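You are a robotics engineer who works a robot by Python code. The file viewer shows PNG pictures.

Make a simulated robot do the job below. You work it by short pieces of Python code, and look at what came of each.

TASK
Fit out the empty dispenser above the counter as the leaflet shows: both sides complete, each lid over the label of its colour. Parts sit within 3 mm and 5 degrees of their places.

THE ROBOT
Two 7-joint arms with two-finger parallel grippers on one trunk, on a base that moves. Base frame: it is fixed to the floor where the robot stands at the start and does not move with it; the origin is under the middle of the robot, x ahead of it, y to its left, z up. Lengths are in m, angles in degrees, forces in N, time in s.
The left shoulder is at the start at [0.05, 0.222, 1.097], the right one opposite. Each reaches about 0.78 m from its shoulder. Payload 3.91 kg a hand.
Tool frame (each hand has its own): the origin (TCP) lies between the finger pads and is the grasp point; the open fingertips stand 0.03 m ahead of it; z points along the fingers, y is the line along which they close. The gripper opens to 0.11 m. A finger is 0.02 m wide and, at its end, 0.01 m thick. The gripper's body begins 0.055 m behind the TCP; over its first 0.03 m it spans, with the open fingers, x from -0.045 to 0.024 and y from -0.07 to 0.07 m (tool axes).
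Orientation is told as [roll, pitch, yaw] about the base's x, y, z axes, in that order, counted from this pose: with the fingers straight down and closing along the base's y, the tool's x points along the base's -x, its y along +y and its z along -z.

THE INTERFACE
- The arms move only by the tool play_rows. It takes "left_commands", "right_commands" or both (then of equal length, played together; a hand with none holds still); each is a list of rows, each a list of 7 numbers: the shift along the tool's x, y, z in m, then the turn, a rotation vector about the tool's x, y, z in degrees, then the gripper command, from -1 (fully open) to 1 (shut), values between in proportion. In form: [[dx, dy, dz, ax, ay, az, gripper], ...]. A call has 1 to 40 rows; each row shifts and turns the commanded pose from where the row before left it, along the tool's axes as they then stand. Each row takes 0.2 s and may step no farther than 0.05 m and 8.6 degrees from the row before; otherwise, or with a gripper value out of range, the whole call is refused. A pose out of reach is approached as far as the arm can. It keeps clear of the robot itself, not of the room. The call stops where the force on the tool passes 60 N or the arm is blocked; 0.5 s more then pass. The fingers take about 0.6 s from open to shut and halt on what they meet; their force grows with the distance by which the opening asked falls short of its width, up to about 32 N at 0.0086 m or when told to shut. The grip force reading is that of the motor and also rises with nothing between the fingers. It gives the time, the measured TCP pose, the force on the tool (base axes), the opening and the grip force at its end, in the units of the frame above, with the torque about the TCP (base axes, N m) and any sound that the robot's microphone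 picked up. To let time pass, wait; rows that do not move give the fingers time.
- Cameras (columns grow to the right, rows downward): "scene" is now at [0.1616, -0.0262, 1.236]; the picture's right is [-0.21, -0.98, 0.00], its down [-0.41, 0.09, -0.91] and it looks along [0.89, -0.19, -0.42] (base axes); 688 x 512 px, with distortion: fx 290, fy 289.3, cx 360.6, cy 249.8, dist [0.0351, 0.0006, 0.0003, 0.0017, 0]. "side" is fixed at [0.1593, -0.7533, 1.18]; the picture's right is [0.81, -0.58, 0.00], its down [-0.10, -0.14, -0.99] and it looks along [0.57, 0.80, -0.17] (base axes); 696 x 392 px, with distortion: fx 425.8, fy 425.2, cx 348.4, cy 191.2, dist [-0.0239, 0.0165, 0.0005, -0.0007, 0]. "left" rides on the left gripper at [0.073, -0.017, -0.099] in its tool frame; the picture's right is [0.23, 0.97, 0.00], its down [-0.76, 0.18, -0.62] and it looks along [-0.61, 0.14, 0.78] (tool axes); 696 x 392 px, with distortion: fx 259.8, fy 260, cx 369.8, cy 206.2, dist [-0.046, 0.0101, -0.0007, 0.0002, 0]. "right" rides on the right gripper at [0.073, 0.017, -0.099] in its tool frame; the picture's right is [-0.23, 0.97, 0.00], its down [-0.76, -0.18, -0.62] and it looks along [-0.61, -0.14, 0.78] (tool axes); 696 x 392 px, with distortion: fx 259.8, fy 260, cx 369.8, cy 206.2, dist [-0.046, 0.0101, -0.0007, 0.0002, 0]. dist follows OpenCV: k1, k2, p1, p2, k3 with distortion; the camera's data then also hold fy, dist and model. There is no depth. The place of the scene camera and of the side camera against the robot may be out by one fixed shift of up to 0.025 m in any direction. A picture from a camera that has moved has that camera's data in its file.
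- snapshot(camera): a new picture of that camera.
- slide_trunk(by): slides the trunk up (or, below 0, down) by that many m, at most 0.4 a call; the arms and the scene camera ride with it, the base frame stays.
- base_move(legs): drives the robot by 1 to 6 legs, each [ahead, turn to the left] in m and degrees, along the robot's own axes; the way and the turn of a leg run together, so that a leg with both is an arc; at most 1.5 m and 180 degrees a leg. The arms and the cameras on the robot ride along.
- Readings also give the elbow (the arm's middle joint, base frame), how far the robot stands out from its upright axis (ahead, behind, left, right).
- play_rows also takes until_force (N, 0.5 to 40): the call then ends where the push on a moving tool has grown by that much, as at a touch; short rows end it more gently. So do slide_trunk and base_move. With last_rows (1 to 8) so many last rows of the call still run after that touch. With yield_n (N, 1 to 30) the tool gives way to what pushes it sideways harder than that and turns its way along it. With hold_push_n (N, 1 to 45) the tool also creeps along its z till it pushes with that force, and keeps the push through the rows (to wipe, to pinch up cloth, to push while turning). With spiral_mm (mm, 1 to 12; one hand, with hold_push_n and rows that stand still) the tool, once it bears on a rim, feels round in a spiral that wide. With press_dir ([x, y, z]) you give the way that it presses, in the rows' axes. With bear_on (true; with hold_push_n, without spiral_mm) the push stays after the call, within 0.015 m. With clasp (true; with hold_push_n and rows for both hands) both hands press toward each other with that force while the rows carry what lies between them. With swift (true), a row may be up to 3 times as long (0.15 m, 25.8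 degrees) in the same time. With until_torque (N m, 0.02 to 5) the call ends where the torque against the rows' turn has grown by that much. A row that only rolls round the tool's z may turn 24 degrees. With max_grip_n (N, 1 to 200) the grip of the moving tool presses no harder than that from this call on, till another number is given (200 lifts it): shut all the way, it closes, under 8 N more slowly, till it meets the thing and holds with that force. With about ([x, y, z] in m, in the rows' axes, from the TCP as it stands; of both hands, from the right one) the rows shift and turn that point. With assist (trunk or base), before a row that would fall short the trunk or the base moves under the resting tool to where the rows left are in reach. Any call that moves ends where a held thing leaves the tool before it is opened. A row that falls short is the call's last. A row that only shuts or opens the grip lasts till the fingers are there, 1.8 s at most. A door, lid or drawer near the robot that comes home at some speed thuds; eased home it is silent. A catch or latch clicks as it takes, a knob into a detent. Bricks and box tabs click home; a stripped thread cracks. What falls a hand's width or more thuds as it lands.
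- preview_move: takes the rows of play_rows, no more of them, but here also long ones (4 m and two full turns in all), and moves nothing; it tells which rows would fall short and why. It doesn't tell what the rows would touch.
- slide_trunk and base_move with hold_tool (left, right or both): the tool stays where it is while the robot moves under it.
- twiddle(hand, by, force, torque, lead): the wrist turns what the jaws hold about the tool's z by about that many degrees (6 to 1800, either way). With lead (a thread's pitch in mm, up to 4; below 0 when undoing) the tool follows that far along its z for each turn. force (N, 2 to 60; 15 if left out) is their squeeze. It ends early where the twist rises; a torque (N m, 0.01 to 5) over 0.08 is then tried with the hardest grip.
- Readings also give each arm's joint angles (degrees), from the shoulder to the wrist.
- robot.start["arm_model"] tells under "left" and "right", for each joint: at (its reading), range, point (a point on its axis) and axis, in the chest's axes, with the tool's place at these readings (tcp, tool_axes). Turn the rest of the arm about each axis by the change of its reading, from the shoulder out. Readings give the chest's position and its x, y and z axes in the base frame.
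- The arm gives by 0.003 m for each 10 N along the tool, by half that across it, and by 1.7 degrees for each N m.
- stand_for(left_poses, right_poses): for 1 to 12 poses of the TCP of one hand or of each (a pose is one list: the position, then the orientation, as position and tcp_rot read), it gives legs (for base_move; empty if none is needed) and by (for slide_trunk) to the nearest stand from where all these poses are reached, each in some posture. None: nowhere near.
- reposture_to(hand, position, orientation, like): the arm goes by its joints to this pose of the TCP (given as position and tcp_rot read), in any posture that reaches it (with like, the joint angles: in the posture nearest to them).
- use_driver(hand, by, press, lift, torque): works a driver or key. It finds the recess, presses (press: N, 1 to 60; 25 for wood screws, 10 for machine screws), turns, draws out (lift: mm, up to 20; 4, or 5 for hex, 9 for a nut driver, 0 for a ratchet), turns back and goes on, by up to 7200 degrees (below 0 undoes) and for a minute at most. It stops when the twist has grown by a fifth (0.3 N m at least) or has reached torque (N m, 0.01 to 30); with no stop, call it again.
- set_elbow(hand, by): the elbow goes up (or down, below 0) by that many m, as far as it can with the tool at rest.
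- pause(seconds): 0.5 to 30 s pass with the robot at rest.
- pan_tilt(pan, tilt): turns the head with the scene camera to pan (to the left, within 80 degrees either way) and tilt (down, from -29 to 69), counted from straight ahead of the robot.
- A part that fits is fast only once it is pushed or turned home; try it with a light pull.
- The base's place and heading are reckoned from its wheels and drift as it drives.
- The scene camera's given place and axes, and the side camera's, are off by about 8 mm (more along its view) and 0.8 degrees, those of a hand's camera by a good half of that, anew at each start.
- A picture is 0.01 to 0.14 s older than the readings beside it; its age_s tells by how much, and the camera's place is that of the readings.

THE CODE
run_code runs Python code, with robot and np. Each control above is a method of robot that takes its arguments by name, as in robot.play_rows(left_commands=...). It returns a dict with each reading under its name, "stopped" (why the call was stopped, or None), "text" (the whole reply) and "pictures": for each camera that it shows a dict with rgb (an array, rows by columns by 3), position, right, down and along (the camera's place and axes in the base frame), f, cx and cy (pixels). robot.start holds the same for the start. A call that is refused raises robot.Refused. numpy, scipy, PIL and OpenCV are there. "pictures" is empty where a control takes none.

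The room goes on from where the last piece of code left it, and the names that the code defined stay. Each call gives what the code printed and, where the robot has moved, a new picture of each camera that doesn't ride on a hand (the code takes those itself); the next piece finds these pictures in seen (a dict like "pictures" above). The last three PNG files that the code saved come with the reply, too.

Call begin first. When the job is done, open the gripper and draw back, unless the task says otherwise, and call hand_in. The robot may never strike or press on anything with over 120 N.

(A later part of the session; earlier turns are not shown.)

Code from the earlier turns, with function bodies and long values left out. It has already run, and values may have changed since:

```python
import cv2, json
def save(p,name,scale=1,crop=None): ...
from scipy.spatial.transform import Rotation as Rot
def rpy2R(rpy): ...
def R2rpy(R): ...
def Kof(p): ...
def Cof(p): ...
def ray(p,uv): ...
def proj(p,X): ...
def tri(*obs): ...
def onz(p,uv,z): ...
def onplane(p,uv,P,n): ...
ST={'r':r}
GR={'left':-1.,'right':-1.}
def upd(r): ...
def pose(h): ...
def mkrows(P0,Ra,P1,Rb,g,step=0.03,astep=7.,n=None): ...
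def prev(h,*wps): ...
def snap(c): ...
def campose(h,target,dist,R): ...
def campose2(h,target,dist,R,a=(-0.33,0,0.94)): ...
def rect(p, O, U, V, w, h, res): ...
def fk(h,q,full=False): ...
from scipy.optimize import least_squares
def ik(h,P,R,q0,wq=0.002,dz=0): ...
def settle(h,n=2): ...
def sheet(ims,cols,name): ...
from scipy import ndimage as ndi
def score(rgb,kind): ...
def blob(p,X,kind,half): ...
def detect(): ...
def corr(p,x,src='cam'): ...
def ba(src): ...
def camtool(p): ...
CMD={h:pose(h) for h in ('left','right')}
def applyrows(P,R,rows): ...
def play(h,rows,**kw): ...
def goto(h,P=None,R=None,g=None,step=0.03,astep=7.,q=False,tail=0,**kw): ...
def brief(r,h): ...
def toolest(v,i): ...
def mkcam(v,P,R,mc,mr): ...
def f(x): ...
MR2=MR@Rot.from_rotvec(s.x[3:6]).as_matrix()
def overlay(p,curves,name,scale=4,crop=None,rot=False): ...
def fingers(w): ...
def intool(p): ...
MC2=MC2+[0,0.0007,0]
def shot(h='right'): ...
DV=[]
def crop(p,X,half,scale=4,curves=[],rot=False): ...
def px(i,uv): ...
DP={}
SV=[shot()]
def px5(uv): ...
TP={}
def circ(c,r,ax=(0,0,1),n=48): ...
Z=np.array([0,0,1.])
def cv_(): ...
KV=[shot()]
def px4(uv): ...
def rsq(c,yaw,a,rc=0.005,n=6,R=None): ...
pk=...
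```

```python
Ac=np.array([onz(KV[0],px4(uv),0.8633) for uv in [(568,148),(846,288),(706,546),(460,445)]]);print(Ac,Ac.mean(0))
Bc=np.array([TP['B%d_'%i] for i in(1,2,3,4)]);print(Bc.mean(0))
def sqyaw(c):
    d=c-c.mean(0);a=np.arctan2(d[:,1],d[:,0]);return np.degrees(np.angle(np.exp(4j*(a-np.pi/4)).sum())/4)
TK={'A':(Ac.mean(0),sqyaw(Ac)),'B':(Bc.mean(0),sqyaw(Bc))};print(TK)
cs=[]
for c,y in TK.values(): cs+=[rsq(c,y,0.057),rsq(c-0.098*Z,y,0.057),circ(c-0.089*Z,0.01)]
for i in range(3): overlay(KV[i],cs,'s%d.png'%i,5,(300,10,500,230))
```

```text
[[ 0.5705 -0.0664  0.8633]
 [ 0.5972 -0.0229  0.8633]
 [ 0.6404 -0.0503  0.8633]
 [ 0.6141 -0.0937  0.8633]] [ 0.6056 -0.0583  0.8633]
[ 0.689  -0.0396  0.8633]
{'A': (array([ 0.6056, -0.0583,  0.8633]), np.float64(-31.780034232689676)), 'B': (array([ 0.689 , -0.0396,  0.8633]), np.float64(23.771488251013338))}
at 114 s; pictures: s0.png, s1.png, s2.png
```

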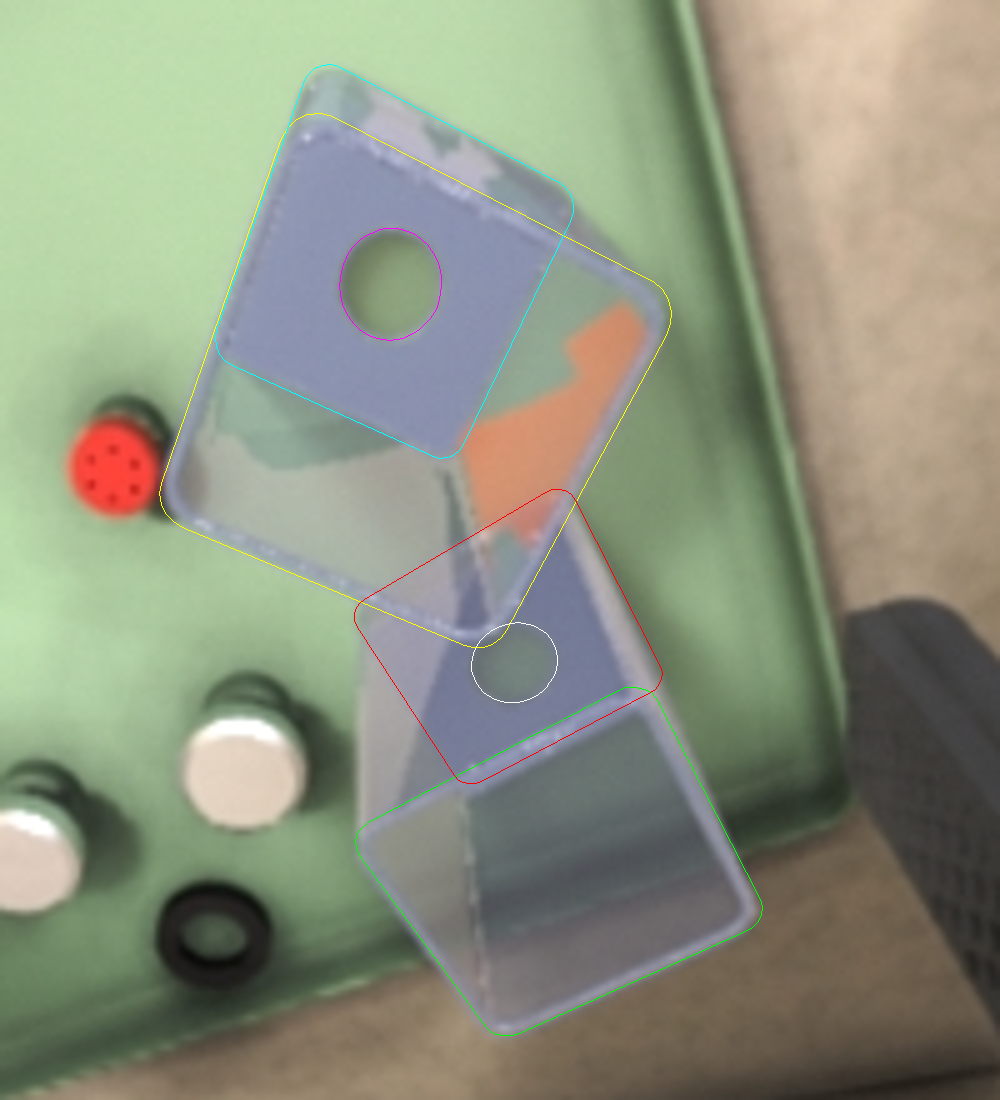

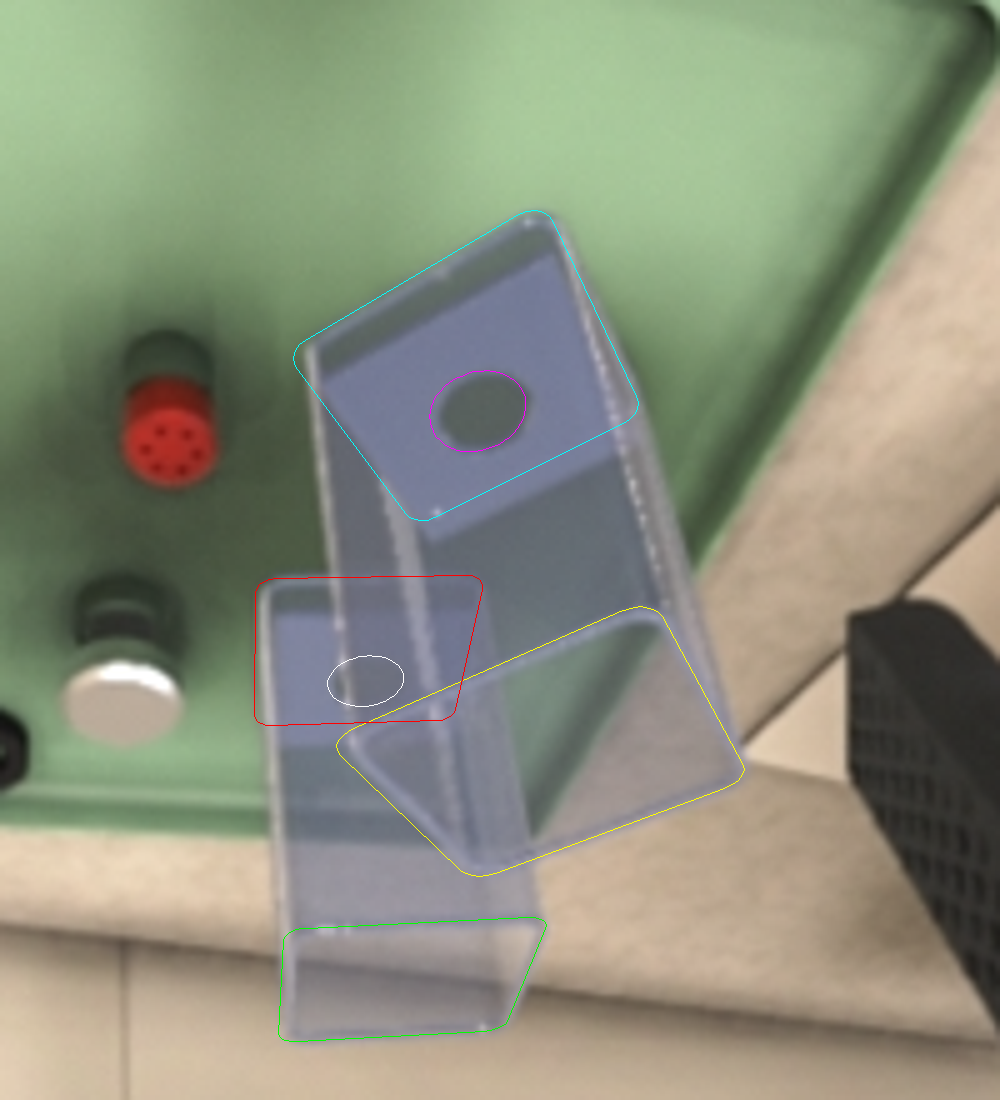

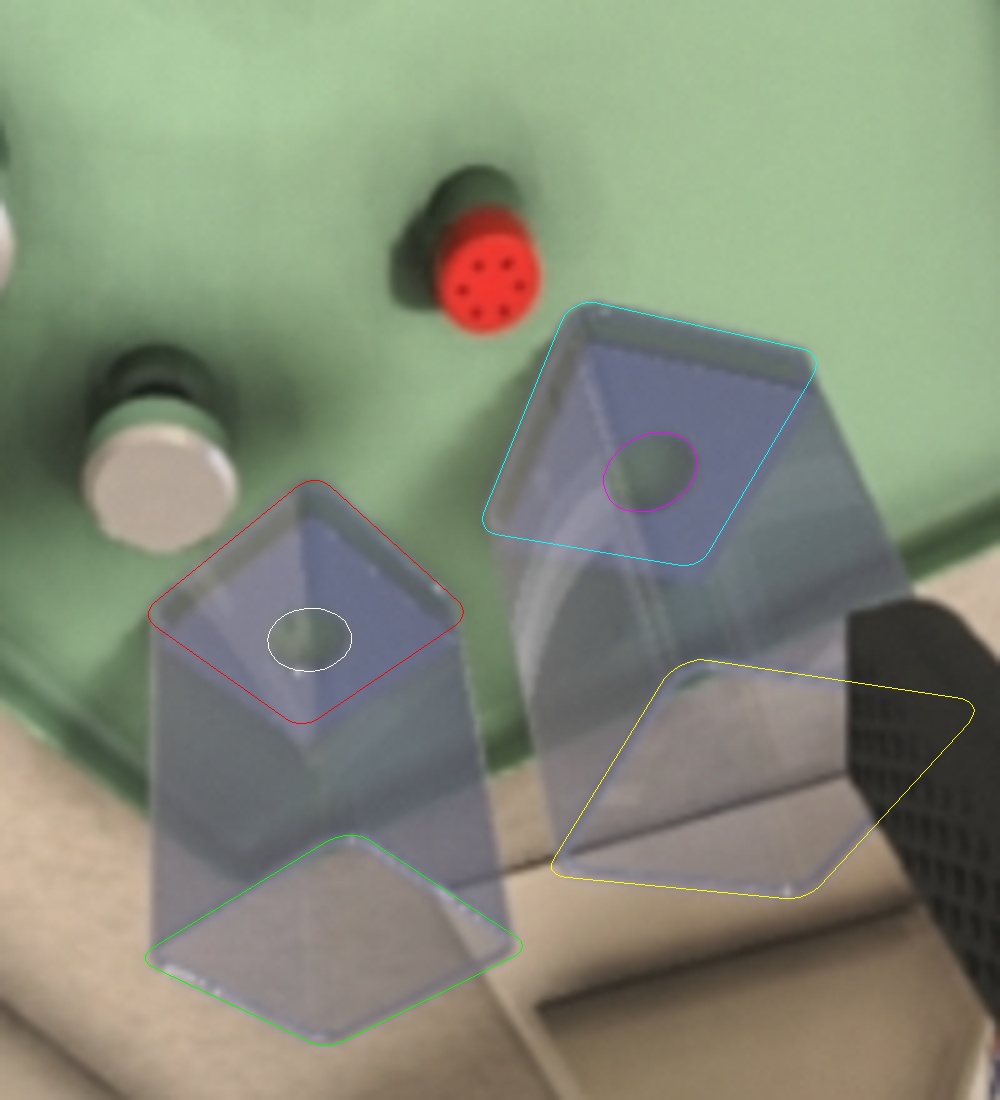

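```python
def samp(img,uv):
    return cv2.remap(img,uv[...,0].astype(np.float32),uv[...,1].astype(np.float32),cv2.INTER_CUBIC)
def findedges(p,curve,rng_=2.5,thr=8,chan=None,sign=0):
    uv=proj(p,curve);t=np.gradient(uv,axis=0);t/=np.linalg.norm(t,axis=1)[:,None]+1e-12;n=np.c_[t[:,1],-t[:,0]]
    s=np.arange(-rng_-0.5,rng_+0.51,0.125);img=p['rgb'].astype(np.float32)
    if chan is not None: img=img@np.array(chan,np.float32)
    v=sum(samp(img,uv[:,None]+s[None,:,None]*n[:,None]+k*t[:,None]) for k in(-0.6,0,0.6))/3
    g=v[:,8:]-v[:,:-8];s=s[4:-4]
    if g.ndim==3: g=np.linalg.norm(g,axis=2)
    else: g=np.abs(g) if sign==0 else g*sign
    g=ndi.gaussian_filter1d(g,2.5,axis=1)
    k=g.argmax(1);gm=g.max(1);ok=(gm>thr)&(k>0)&(k<len(s)-1)
    kk=np.clip(k,1,len(s)-2);i=np.arange(len(k));a_,b_,c_=g[i,kk-1],g[i,kk],g[i,kk+1]
    d=s[kk]+0.125*np.clip(0.5*(a_-c_)/(a_-2*b_+c_-1e-9),-1,1)
    return uv+d[:,None]*n,n,ok
def fitedges(model,x0,sig,rngs=(3,2,1.2,1.2),thr=8,verbose=True,chan=None):
    # model(x)-> list of (cam,curve)
    x=np.array(x0,float);x0=x.copy();sig=np.array(sig,float)
    for rg_ in rngs:
        E=[findedges(m[0],m[1],rg_,thr,*(m[2:] if len(m)>2 else (chan,))) for m in model(x)]
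        def f(y):
            y=x0+y*sig
            return np.r_[np.concatenate([(((proj(m[0],m[1])-e[0])*e[1]).sum(1))[e[2]] for m,e in zip(model(y),E)])/0.3,(y-x0)/sig]
        s=least_squares(f,(x-x0)/sig,loss='soft_l1',f_scale=1.0,max_nfev=15);x=x0+s.x*sig
    e=s.fun[:-len(x)]*0.3
    if verbose: print('edges',len(e),'med res px',np.median(np.abs(e)).round(3))
    return x
def seg(a,b,n=14,m=0.08): return np.array(a)+np.linspace(m,1-m,n)[:,None]*(np.array(b)-np.array(a))
def Rz(a): return Rot.from_euler('z',a,degrees=True).as_matrix()
def dcurves(g):
    # dispenser frame: x into wall, y left, z up; origin between the port mouths
    sp,ri,ro,lx,ly0,ly1,lz0,lz1=g;C={}
    for nm,s_ in(('L',1),('R',-1)):
        C['in'+nm]=circ([0,s_*sp/2,0],ri,(1,0,0),32);C['out'+nm]=circ([0,s_*sp/2,0],ro,(1,0,0),32)
        q=[[lx,s_*ly0,lz0],[lx,s_*ly1,lz0],[lx,s_*ly1,lz1],[lx,s_*ly0,lz1]]
        for j in range(4): C['lab%s%d'%(nm,j)]=seg(q[j],q[(j+1)%4],14 if j%2==0 else 5,0.08 if j%2==0 else 0.2)
    return C
def shifted(p,d):
    P,R=p['tool'];return mkcam(p,P+d[:3],Rot.from_rotvec(d[3:6]).as_matrix()@R,MC2,MR2)
def model(x):
    C=dcurves(x[4:12]);out=[]
    for i,v in enumerate(DV):
        c=shifted(v,x[12+6*i:18+6*i])
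        out+=[(c,x[:3]+cv@Rz(x[3]).T) for k,cv in C.items()]
    return out
x0=np.r_[(DP['pL']+DP['pR'])/2,4.7,0.076,0.009,0.0135,0.0145,0.0108,0.0605,0.0195,0.032,np.zeros(30)]
sig=np.r_[[0.005]*3,2,[0.003]*8,np.tile([0.0005]*3+[0.0015]*3,5)]
xd=fitedges(model,x0,sig);print(xd[:12]);print(xd[12:].reshape(5,6)*1000)
DO=xd[:3].copy();PSI=xd[3];DG=xd[4:12].copy()
def D2W(X): return DO+np.array(X)@Rz(PSI).T
def W2D(X): return (np.array(X)-DO)@Rz(PSI)
print({k:W2D(DP[k]) for k in('sL','sR')})
m=model(xd);n=len(m)//5
sheet([overlay(m[i*n][0],[c for _,c in m[i*n:(i+1)*n]],None,4,(290,80,490,230)) for i in(0,1,3,4)],2,'s0.png')
```

```text
edges 873 med res px 0.113
[ 0.7833 -0.234   0.9444  4.638   0.0758  0.0084  0.0137  0.0144  0.0109  0.0603  0.0185  0.031 ]
[[-0.5443 -0.1234  0.0831 -0.8335  0.0955  0.0148]
 [-0.4877  0.4371 -0.1542 -1.4248 -1.0896  0.8502]
 [ 0.4807 -0.2148 -0.1295 -1.5169 -1.4817 -0.0836]
 [ 0.0735 -0.1301  0.1618  0.04    1.6008 -1.1602]
 [ 0.3679  0.1206  0.029   1.4955 -1.2014  0.1278]]
{'sL': array([0.0464, 0.0373, 0.0505]), 'sR': array([ 0.0457, -0.0379,  0.0505])}
at 114 s; pictures: s0.png
```

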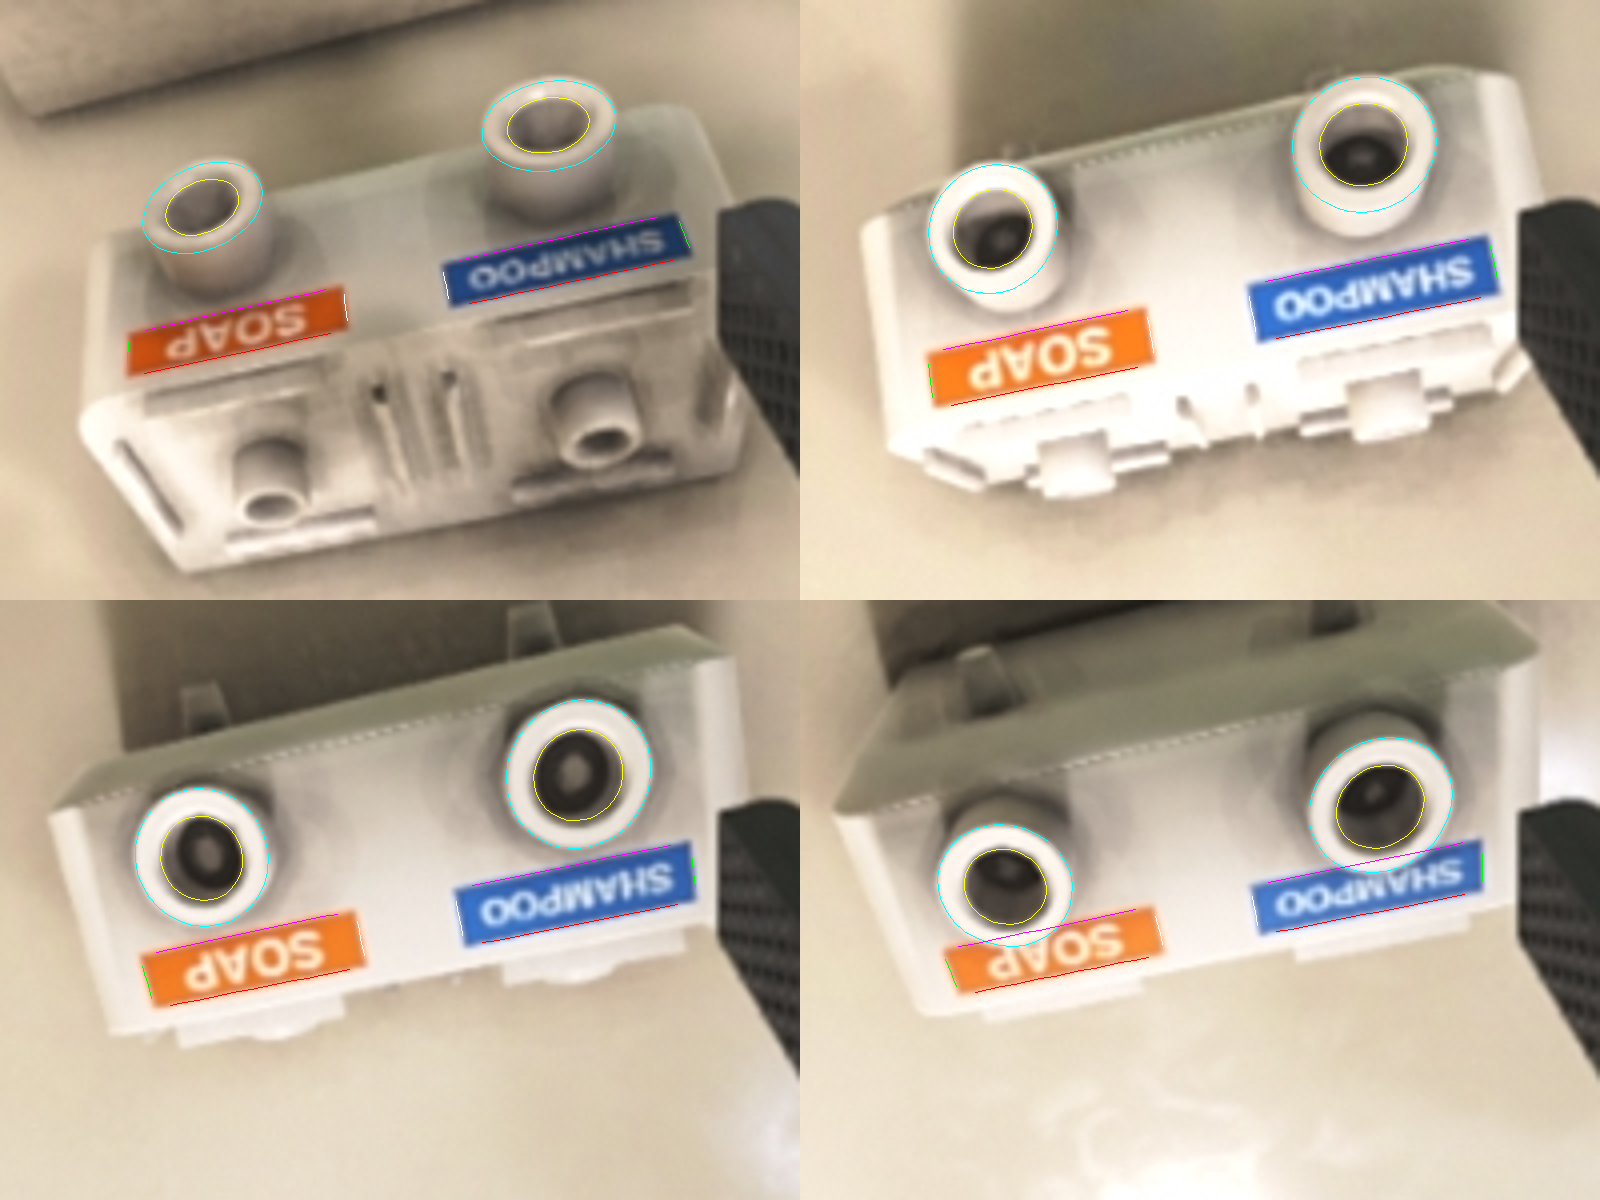

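```python
def gw(w): return float(np.clip(1-2*w/0.11,-1,1))
goto('right',[0.61,-0.19,0.93],[0,0,PSI],q=True,g=gw(0.004))
goto('right',[0.603,-0.19,0.81],[0,0,PSI],tail=2)
p=shot();overlay(p,[np.array([[0.603,-0.19,0.765]])],'s0.png',4,(230,20,530,250))
r=goto('right',[0.603,-0.19,0.785],step=0.002,until_force=2.0)
print(r['text'])
r=upd(robot.pause(seconds=0.5));brief(r,'right')
goto('right',CMD['right'][0]+[0,0,0.06],tail=2)
```

```text
right pos [0.6026, -0.192, 0.808] rot [-0.1, -0.2, 4.8] F [0.3, 0.0, 0.7] T [0.0, 0.0, 0.0] w 0.0042 gf 0.0 stop None t 118.7
right pos [0.6029, -0.1913, 0.792] rot [-0.1, -0.2, 4.8] F [-0.2, -0.5, -0.6] T [0.02, 0.01, -0.01] w 0.0042 gf 0.2 stop stopped in row 10 (right hand): the force on the tool changed by as much as was asked; the commanded pose now lies on the row's line, as far along as the tool got t 121.3
   > stopped in row 10 (right hand): the force on the tool changed by as much as was asked; the commanded pose now lies on the row's line, as far along as the tool got
t: 121.3
left_position: [0.461, 0.1305, 1.1704]
left_tcp_rot: [-0.2, 0.0, 2.2]
left_wrist_force: [-0.6, 0.4, 0.0]
left_torque: [0.02, 0.01, 0.0]
left_grip_width: 0.1099
left_finger_force: 0.1
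left_joint angles: [142.6, 55.9, -94.7, 115.0, -44.7, 110.9, -113.0]
left_elbow: [0.3375, 0.3639, 1.2435]
right_position: [0.6029, -0.1913, 0.792]
right_tcp_rot: [-0.1, -0.2, 4.8]
right_wrist_force: [-0.2, -0.5, -0.6]
right_torque: [0.02, 0.01, -0.01]
right_grip_width: 0.0042
right_finger_force: 0.2
right_joint angles: [99.7, 25.8, -124.7, 103.2, 92.0, -58.5, 71.5]
right_elbow: [0.5222, -0.4266, 1.1322]
right joints allow a turn about the tool's z of: [100.0, -240.0]
trunk travel left (down, up): [-0.341, 0.142]
robot x, y, heading: [0.1914, -0.0989, 1.7]
stands out: [0.456, 0.293, 0.52, 0.406]
chest position: [0.189, -0.0989, 1.0992]
chest axes: [[0.9994, 0.0334, 0.0], [-0.0334, 0.9994, 0.0], [0.0, 0.0, 1.0]]
head pan, tilt: [-10.0, 45.0]
stops so far: 1
stopped in row 10 (right hand): the force on the tool changed by as much as was asked; the commanded pose now lies on the row's line, as far along as the tool got
right pos [0.6029, -0.1914, 0.792] rot [-0.1, -0.2, 4.8] F [0.7, 0.5, 0.5] T [0.02, -0.01, 0.02] w 0.0042 gf 0.0 stop None t 121.9
right pos [0.6031, -0.1923, 0.8551] rot [0.0, -0.2, 4.7] F [0.2, 0.2, 0.3] T [0.01, 0.02, -0.01] w 0.0042 gf 0.1 stop None t 122.9
at 123 s; pictures: scene, side, s0.png
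```

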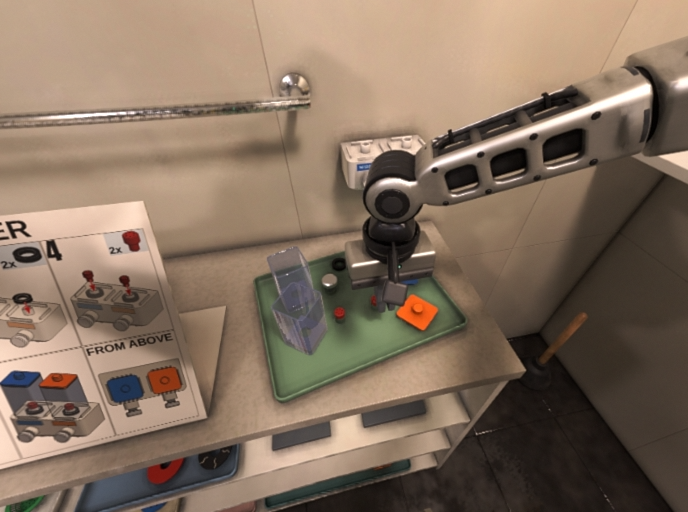

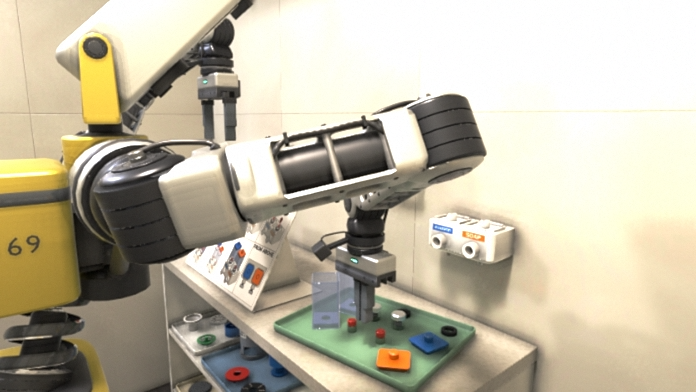

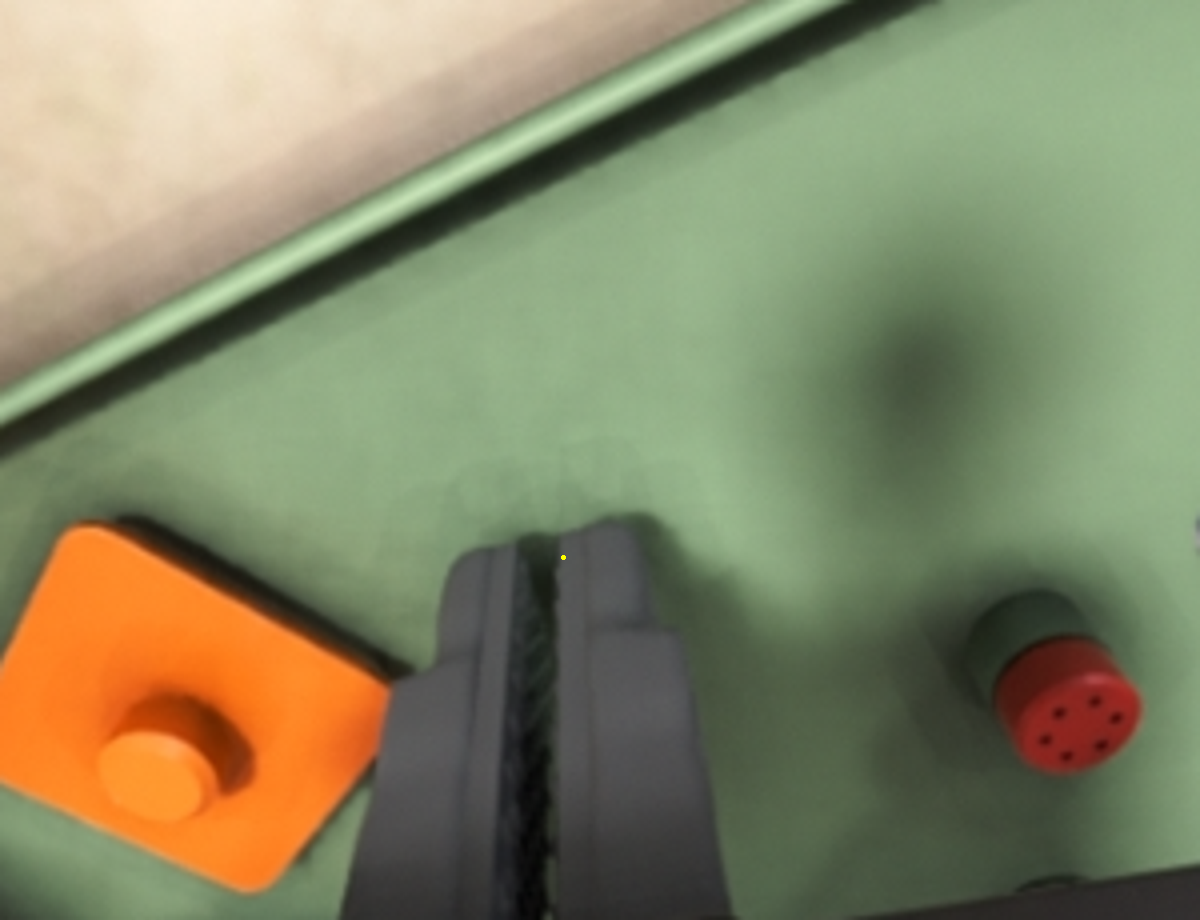

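```python
KF={h:[np.eye(3)*0.001**2,0.2**2] for h in('left','right')}
def kfupd(h):
    P,R=pose(h);C,v=KF[h];C=C+np.eye(3)*0.00015**2;v+=0.02**2
    K=C@np.linalg.inv(C+np.eye(3)*0.001**2);k=v/(v+0.18**2)
    Pc,Rc=CMD[h]
    if np.linalg.norm(P-Pc)>0.006: print('!! off by',P-Pc);return
    CMD[h]=(Pc+K@(P-Pc),Rot.from_rotvec(k*Rot.from_matrix(R@Rc.T).as_rotvec()).as_matrix()@Rc);KF[h]=[(np.eye(3)-K)@C,v*(1-k)]
def resync(h):
    CMD[h]=pose(h);KF[h]=[np.eye(3)*0.001**2,0.2**2]
def play(h,rows,free=True,**kw):
    for i in range(0,len(rows),40):
        rr=rows[i:i+40];r=upd(robot.play_rows(**{h+'_commands':rr},**kw))
        if any(k in kw for k in('hold_push_n','yield_n','about')): resync(h)
        elif r['stopped']:
            P1,R1=applyrows(*CMD[h],rr);P0,Ra=CMD[h]
            if "row's line" in r['stopped'] and np.allclose(R1,Ra,atol=1e-3) and 'last_rows' not in kw:
                d=(P1-P0)/np.linalg.norm(P1-P0);CMD[h]=(P0+d*((pose(h)[0]-P0)@d),Ra);KF[h][0]=KF[h][0]+np.outer(d,d)*0.001**2
            else: resync(h)
        else:
            CMD[h]=applyrows(*CMD[h],rr)
            if free and i+40>=len(rows) and np.linalg.norm(r[h+'_wrist_force'])<2.5: kfupd(h)
        if r['stopped']:break
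    GR[h]=rows[-1][6]
    return r
def shot(h='right'):
    p=snap(h);Pc,Rc=camtool(p);P,R=CMD[h];Pm,Rm=pose(h)
    if np.linalg.norm(P-Pc)>0.004: P,R=Pm,Rm
    Pe=(2*P+Pc+Pm)/4;Re=Rot.from_matrix([Rc,R,R,Rm]).mean().as_matrix()
    q=mkcam(p,Pe,Re,MC2,MR2);q['tool']=(Pe,Re);q['cmd']=CMD[h];return q
def rel(h,d,**kw): return goto(h,CMD[h][0]+np.array(d),**kw)
def grip(h,w,n=3,**kw):
    r=play(h,[[0,0,0,0,0,0,gw(w)]]*n,free=False,**kw);brief(r,h);return r
def view(p,X,curves,name=None,half=(60,50),scale=8):
    u=np.round(proj(p,X)[0]).astype(int);return overlay(p,curves,name,scale,(u[0]-half[0],u[1]-half[1],u[0]+half[0],u[1]+half[1]))
def t2w(p,X): return p['tool'][0]+np.array(X)@p['tool'][1].T
def w2t(p,X): return (np.array(X)-p['tool'][0])@p['tool'][1]
ZT=0.764
bR=np.array([0.7136,-0.1622,0.795]);bL=np.array([0.698,-0.1045,0.795])
goto('right',[0.66,-0.175,0.87],[0,0,PSI],g=gw(0.05),q=True)
goto('right',bR+[0,0,0.045],[0,0,PSI],tail=3)
p=shot()
def bcurves(c,ax=Z):
    ax=np.array(ax);return [circ(c-0.0015*ax,0.0145,ax),circ(c,0.013,ax),circ(c-0.01*ax,0.0145,ax),circ(c-0.03*ax,0.008,ax)]
view(p,bR,bcurves(bR),'s0.png',(80,65))
print(ST['r']['right_joint angles'])
```

```text
right pos [0.7137, -0.1605, 0.8407] rot [0.0, 0.1, 4.6] F [0.5, -0.5, 0.1] T [-0.02, -0.01, -0.02] w 0.0497 gf 0.0 stop None t 125.2
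[97.8, 15.1, -116.7, 72.1, 105.7, -69.3, 49.7]
at 125 s; pictures: scene, side, s0.png
```

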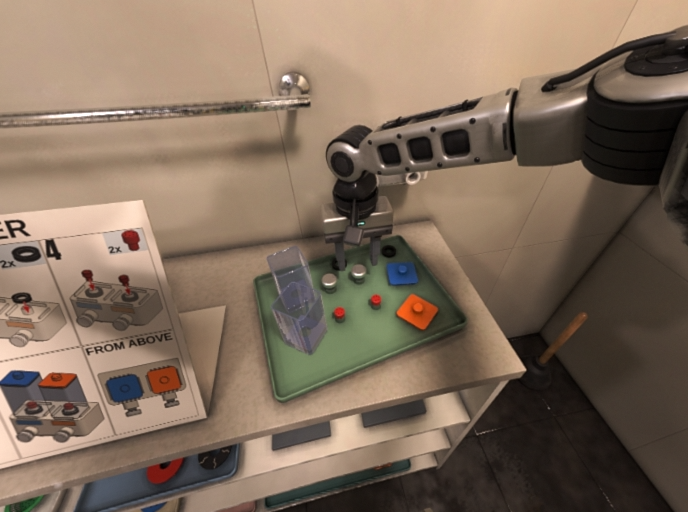

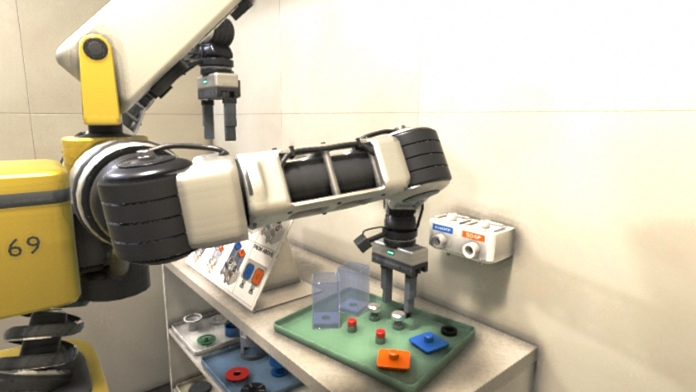

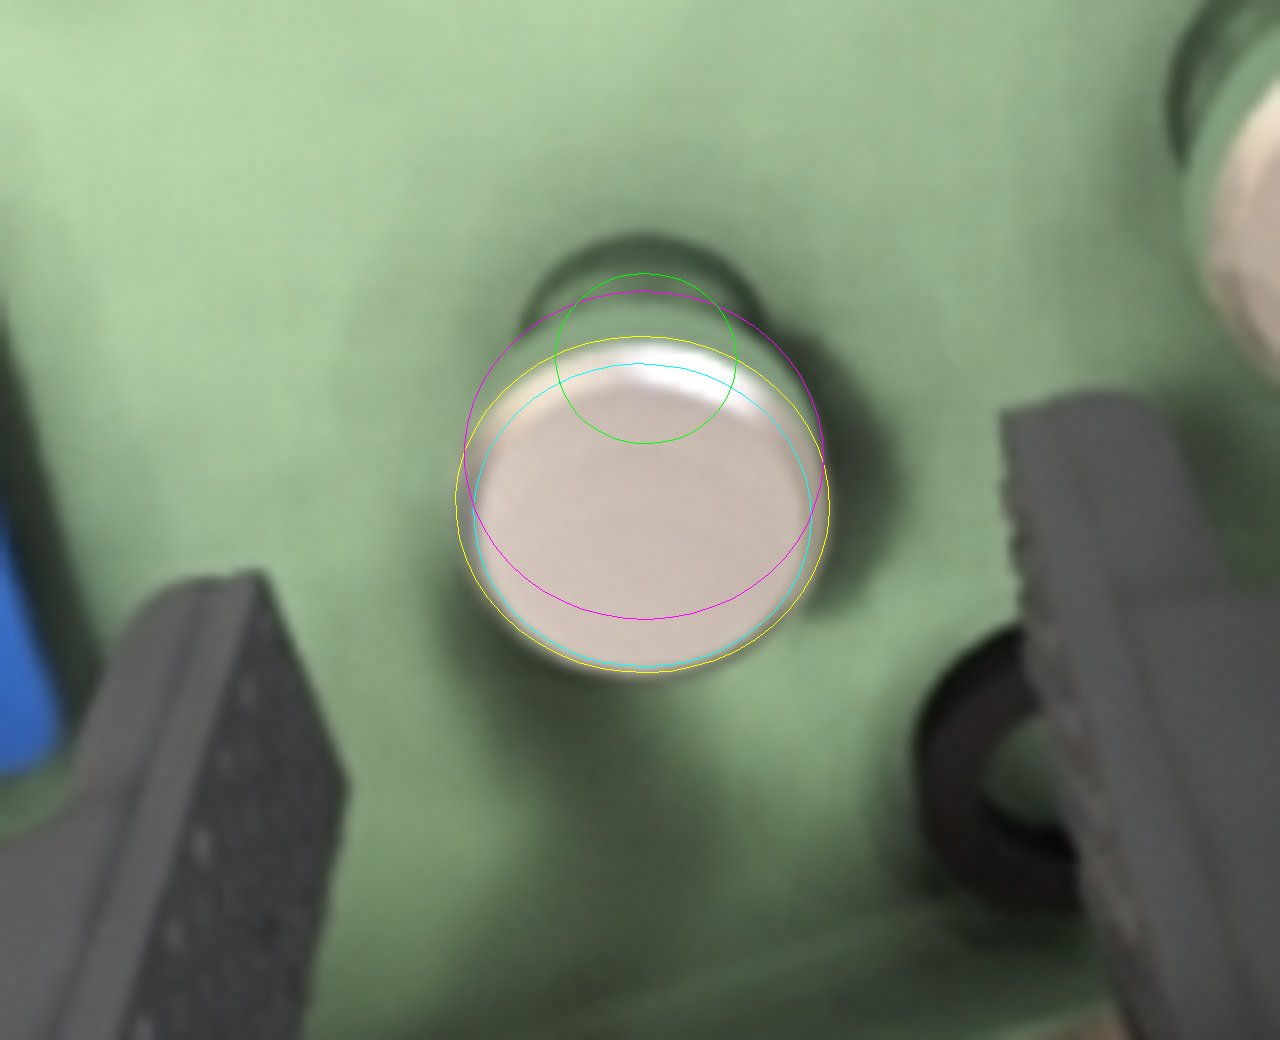

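```python
r=goto('right',[bR[0],bR[1],0.8135],step=0.005,until_force=4)
if not r['stopped']:
    p0=shot()
    grip('right',0.034,2);grip('right',0.0,4)
    p1=shot()
    r=rel('right',[0,0,0.03],step=0.005,tail=2)
    p=shot()
    bt=w2t(p0,bR);print(bt)
    def bc(q): return [t2w(q,c) for c in bcurves(bt,-Z)]
    sheet([view(q,t2w(q,bt),bc(q),None,(50,50),5) for q in(p0,p1,p)],3,'s0.png')
```

```text
right pos [0.714, -0.1622, 0.8126] rot [0.0, 0.1, 4.5] F [-0.5, -0.1, 0.5] T [0.01, 0.04, 0.02] w 0.0497 gf 0.0 stop None t 126.8
right pos [0.714, -0.1621, 0.8126] rot [0.0, 0.1, 4.5] F [0.3, -0.5, 0.0] T [-0.02, -0.03, -0.02] w 0.0337 gf 0.1 stop None t 127.6
right pos [0.714, -0.1622, 0.8125] rot [0.0, 0.1, 4.5] F [-0.1, 0.3, 0.3] T [0.01, 0.04, 0.02] w 0.0273 gf 32.1 stop None t 128.8
right pos [0.7141, -0.1622, 0.8437] rot [0.0, 0.1, 4.5] F [0.5, 0.2, 0.4] T [0.02, -0.01, 0.01] w 0.0273 gf 31.6 stop None t 130.7
[-0.      0.0002  0.018 ]
at 131 s; pictures: scene, side, s0.png
```

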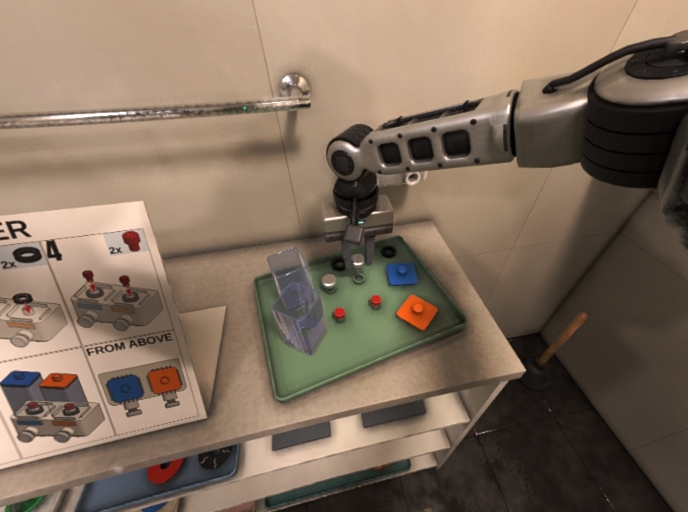

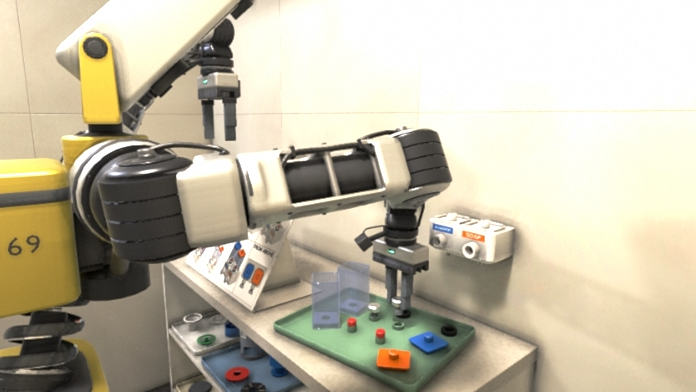

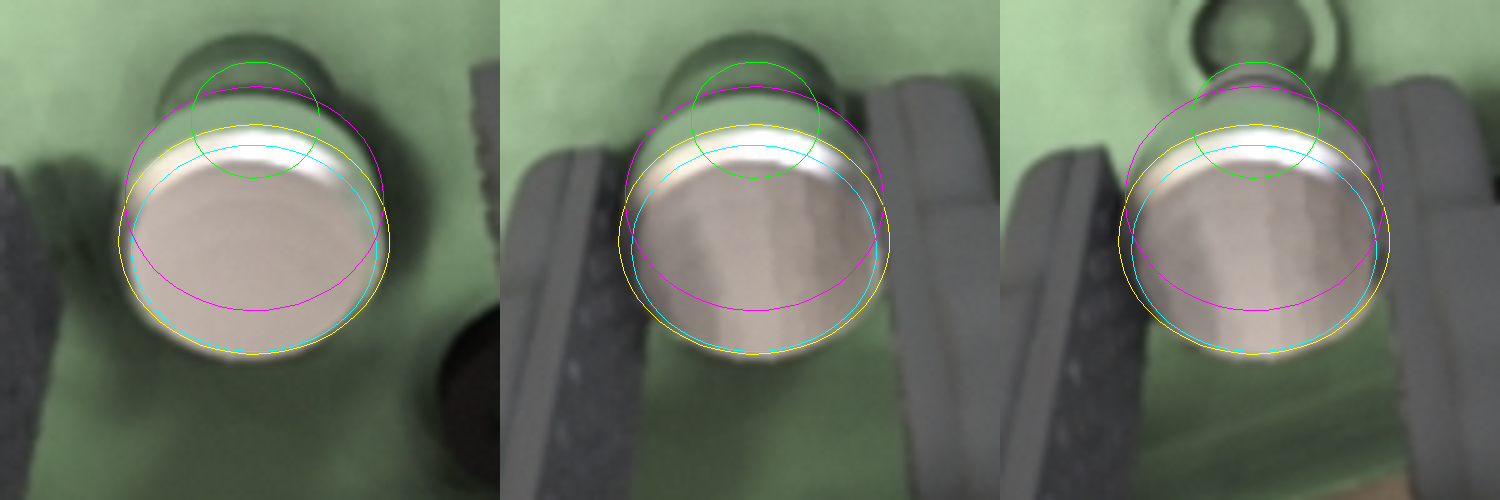

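```python
Rh=rpy2R([0,-90,PSI])
def tcp_for(Xw,R,Xt): return np.array(Xw)-R@np.array(Xt)
goto('right',[0.66,-0.21,0.90],[0,-15,PSI],q=True)
goto('right',[0.67,-0.26,0.944],Rh,q=True)
tip=np.array([-0.0003,0,0.0475])
PR=np.array([0,-DG[0]/2,0]);PL=np.array([0,DG[0]/2,0])
r=goto('right',tcp_for(D2W(PR+[-0.008,0,0]),Rh,tip),Rh,step=0.015,tail=3);print(r['right_joint angles'])
def locate(p,names,extra=None,sig=(0.002,0.002,0.002,0.003,0.003,0.003),mask=None):
    C=dcurves(DG)
    if extra: C.update(extra)
    cur=[D2W(C[k]) for k in names]
    if mask is not None:
        cur=[c[mask(w2t(p,c))] for c in cur];cur=[c for c in cur if len(c)>3]
    x=fitedges(lambda x:[(shifted(p,x),c) for c in cur],np.zeros(6),sig)
    q=shifted(p,x);q['tool']=(p['tool'][0]+x[:3],Rot.from_rotvec(x[3:]).as_matrix()@p['tool'][1]);q['cmd']=p['cmd'];q['cur']=cur
    return q
p=shot()
overlay(p,[D2W(c) for c in dcurves(DG).values()]+[t2w(p,c) for c in bcurves(bt,-Z)],'s0.png',5,(290,80,560,260))
```

```text
right pos [0.7306, -0.275, 0.9467] rot [-44.3, -90.0, 48.6] F [-0.3, -0.4, 0.8] T [0.0, 0.04, 0.0] w 0.0273 gf 32.2 stop None t 136.2
[88.0, 49.9, -120.8, 118.4, -27.1, -72.9, 118.7]
at 136 s; pictures: scene, side, s0.png
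```

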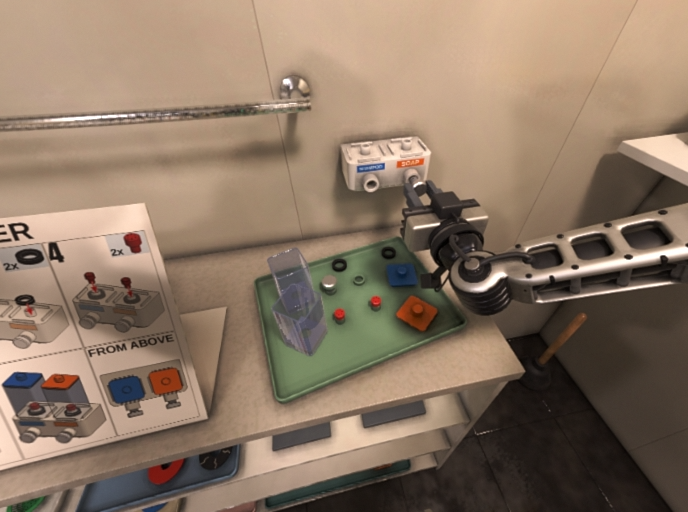

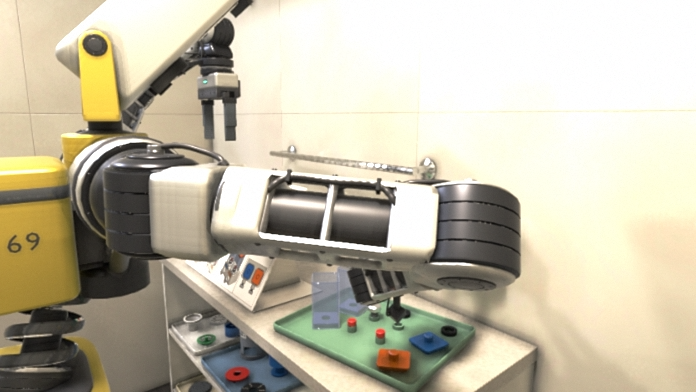

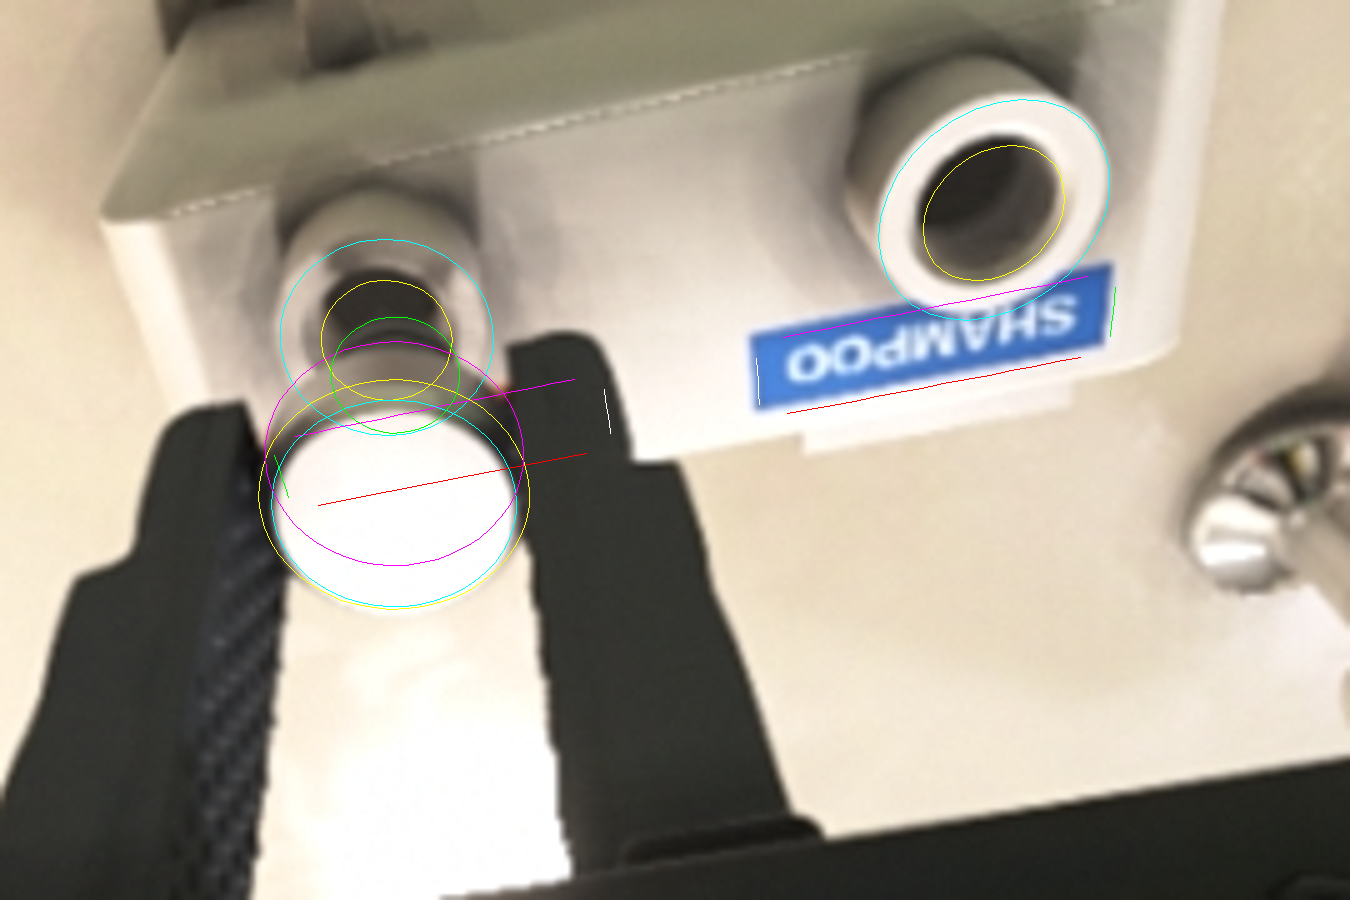

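```python
q=locate(p,['inL','outL','labL0','labL1','labL2','labL3','inRt'],extra={'inRt':np.array([PR+DG[1]*np.array([0,np.sin(t),-np.cos(t)]) for t in np.linspace(-1.2,1.2,14)])})
print('tool shift',q['tool'][0]-p['tool'][0],'port R in tool',w2t(q,D2W(PR)))
def arc(c,r,a0,a1,n=20): return np.array(c)+r*np.array([[np.cos(t),np.sin(t),0] for t in np.radians(np.linspace(a0,a1,n))])
pl=intool(p0)
def model(x): return [(pl,arc([x[0],x[1],x[2]+0.001],x[3],60,300,40)),(pl,arc([x[0],x[1],x[2]+0.0095],x[3],-55,55,20))]
x=fitedges(model,[0,0,0.018,0.014],[0.002,0.002,0.002,0.001]);print(x)
overlay(pl,[c for _,c in model(x)],'s1.png',10,(320,130,420,230))
overlay(q,q['cur']+[t2w(q,c) for c in bcurves(bt,-Z)],'s0.png',5,(290,80,560,260))
```

```text
edges 104 med res px 0.177
tool shift [-0.0009  0.0006  0.0015] port R in tool [ 0.0025 -0.0012  0.0565]
edges 47 med res px 0.153
[-0.0017 -0.0008  0.0202  0.0146]
at 136 s; pictures: s1.png, s0.png
```

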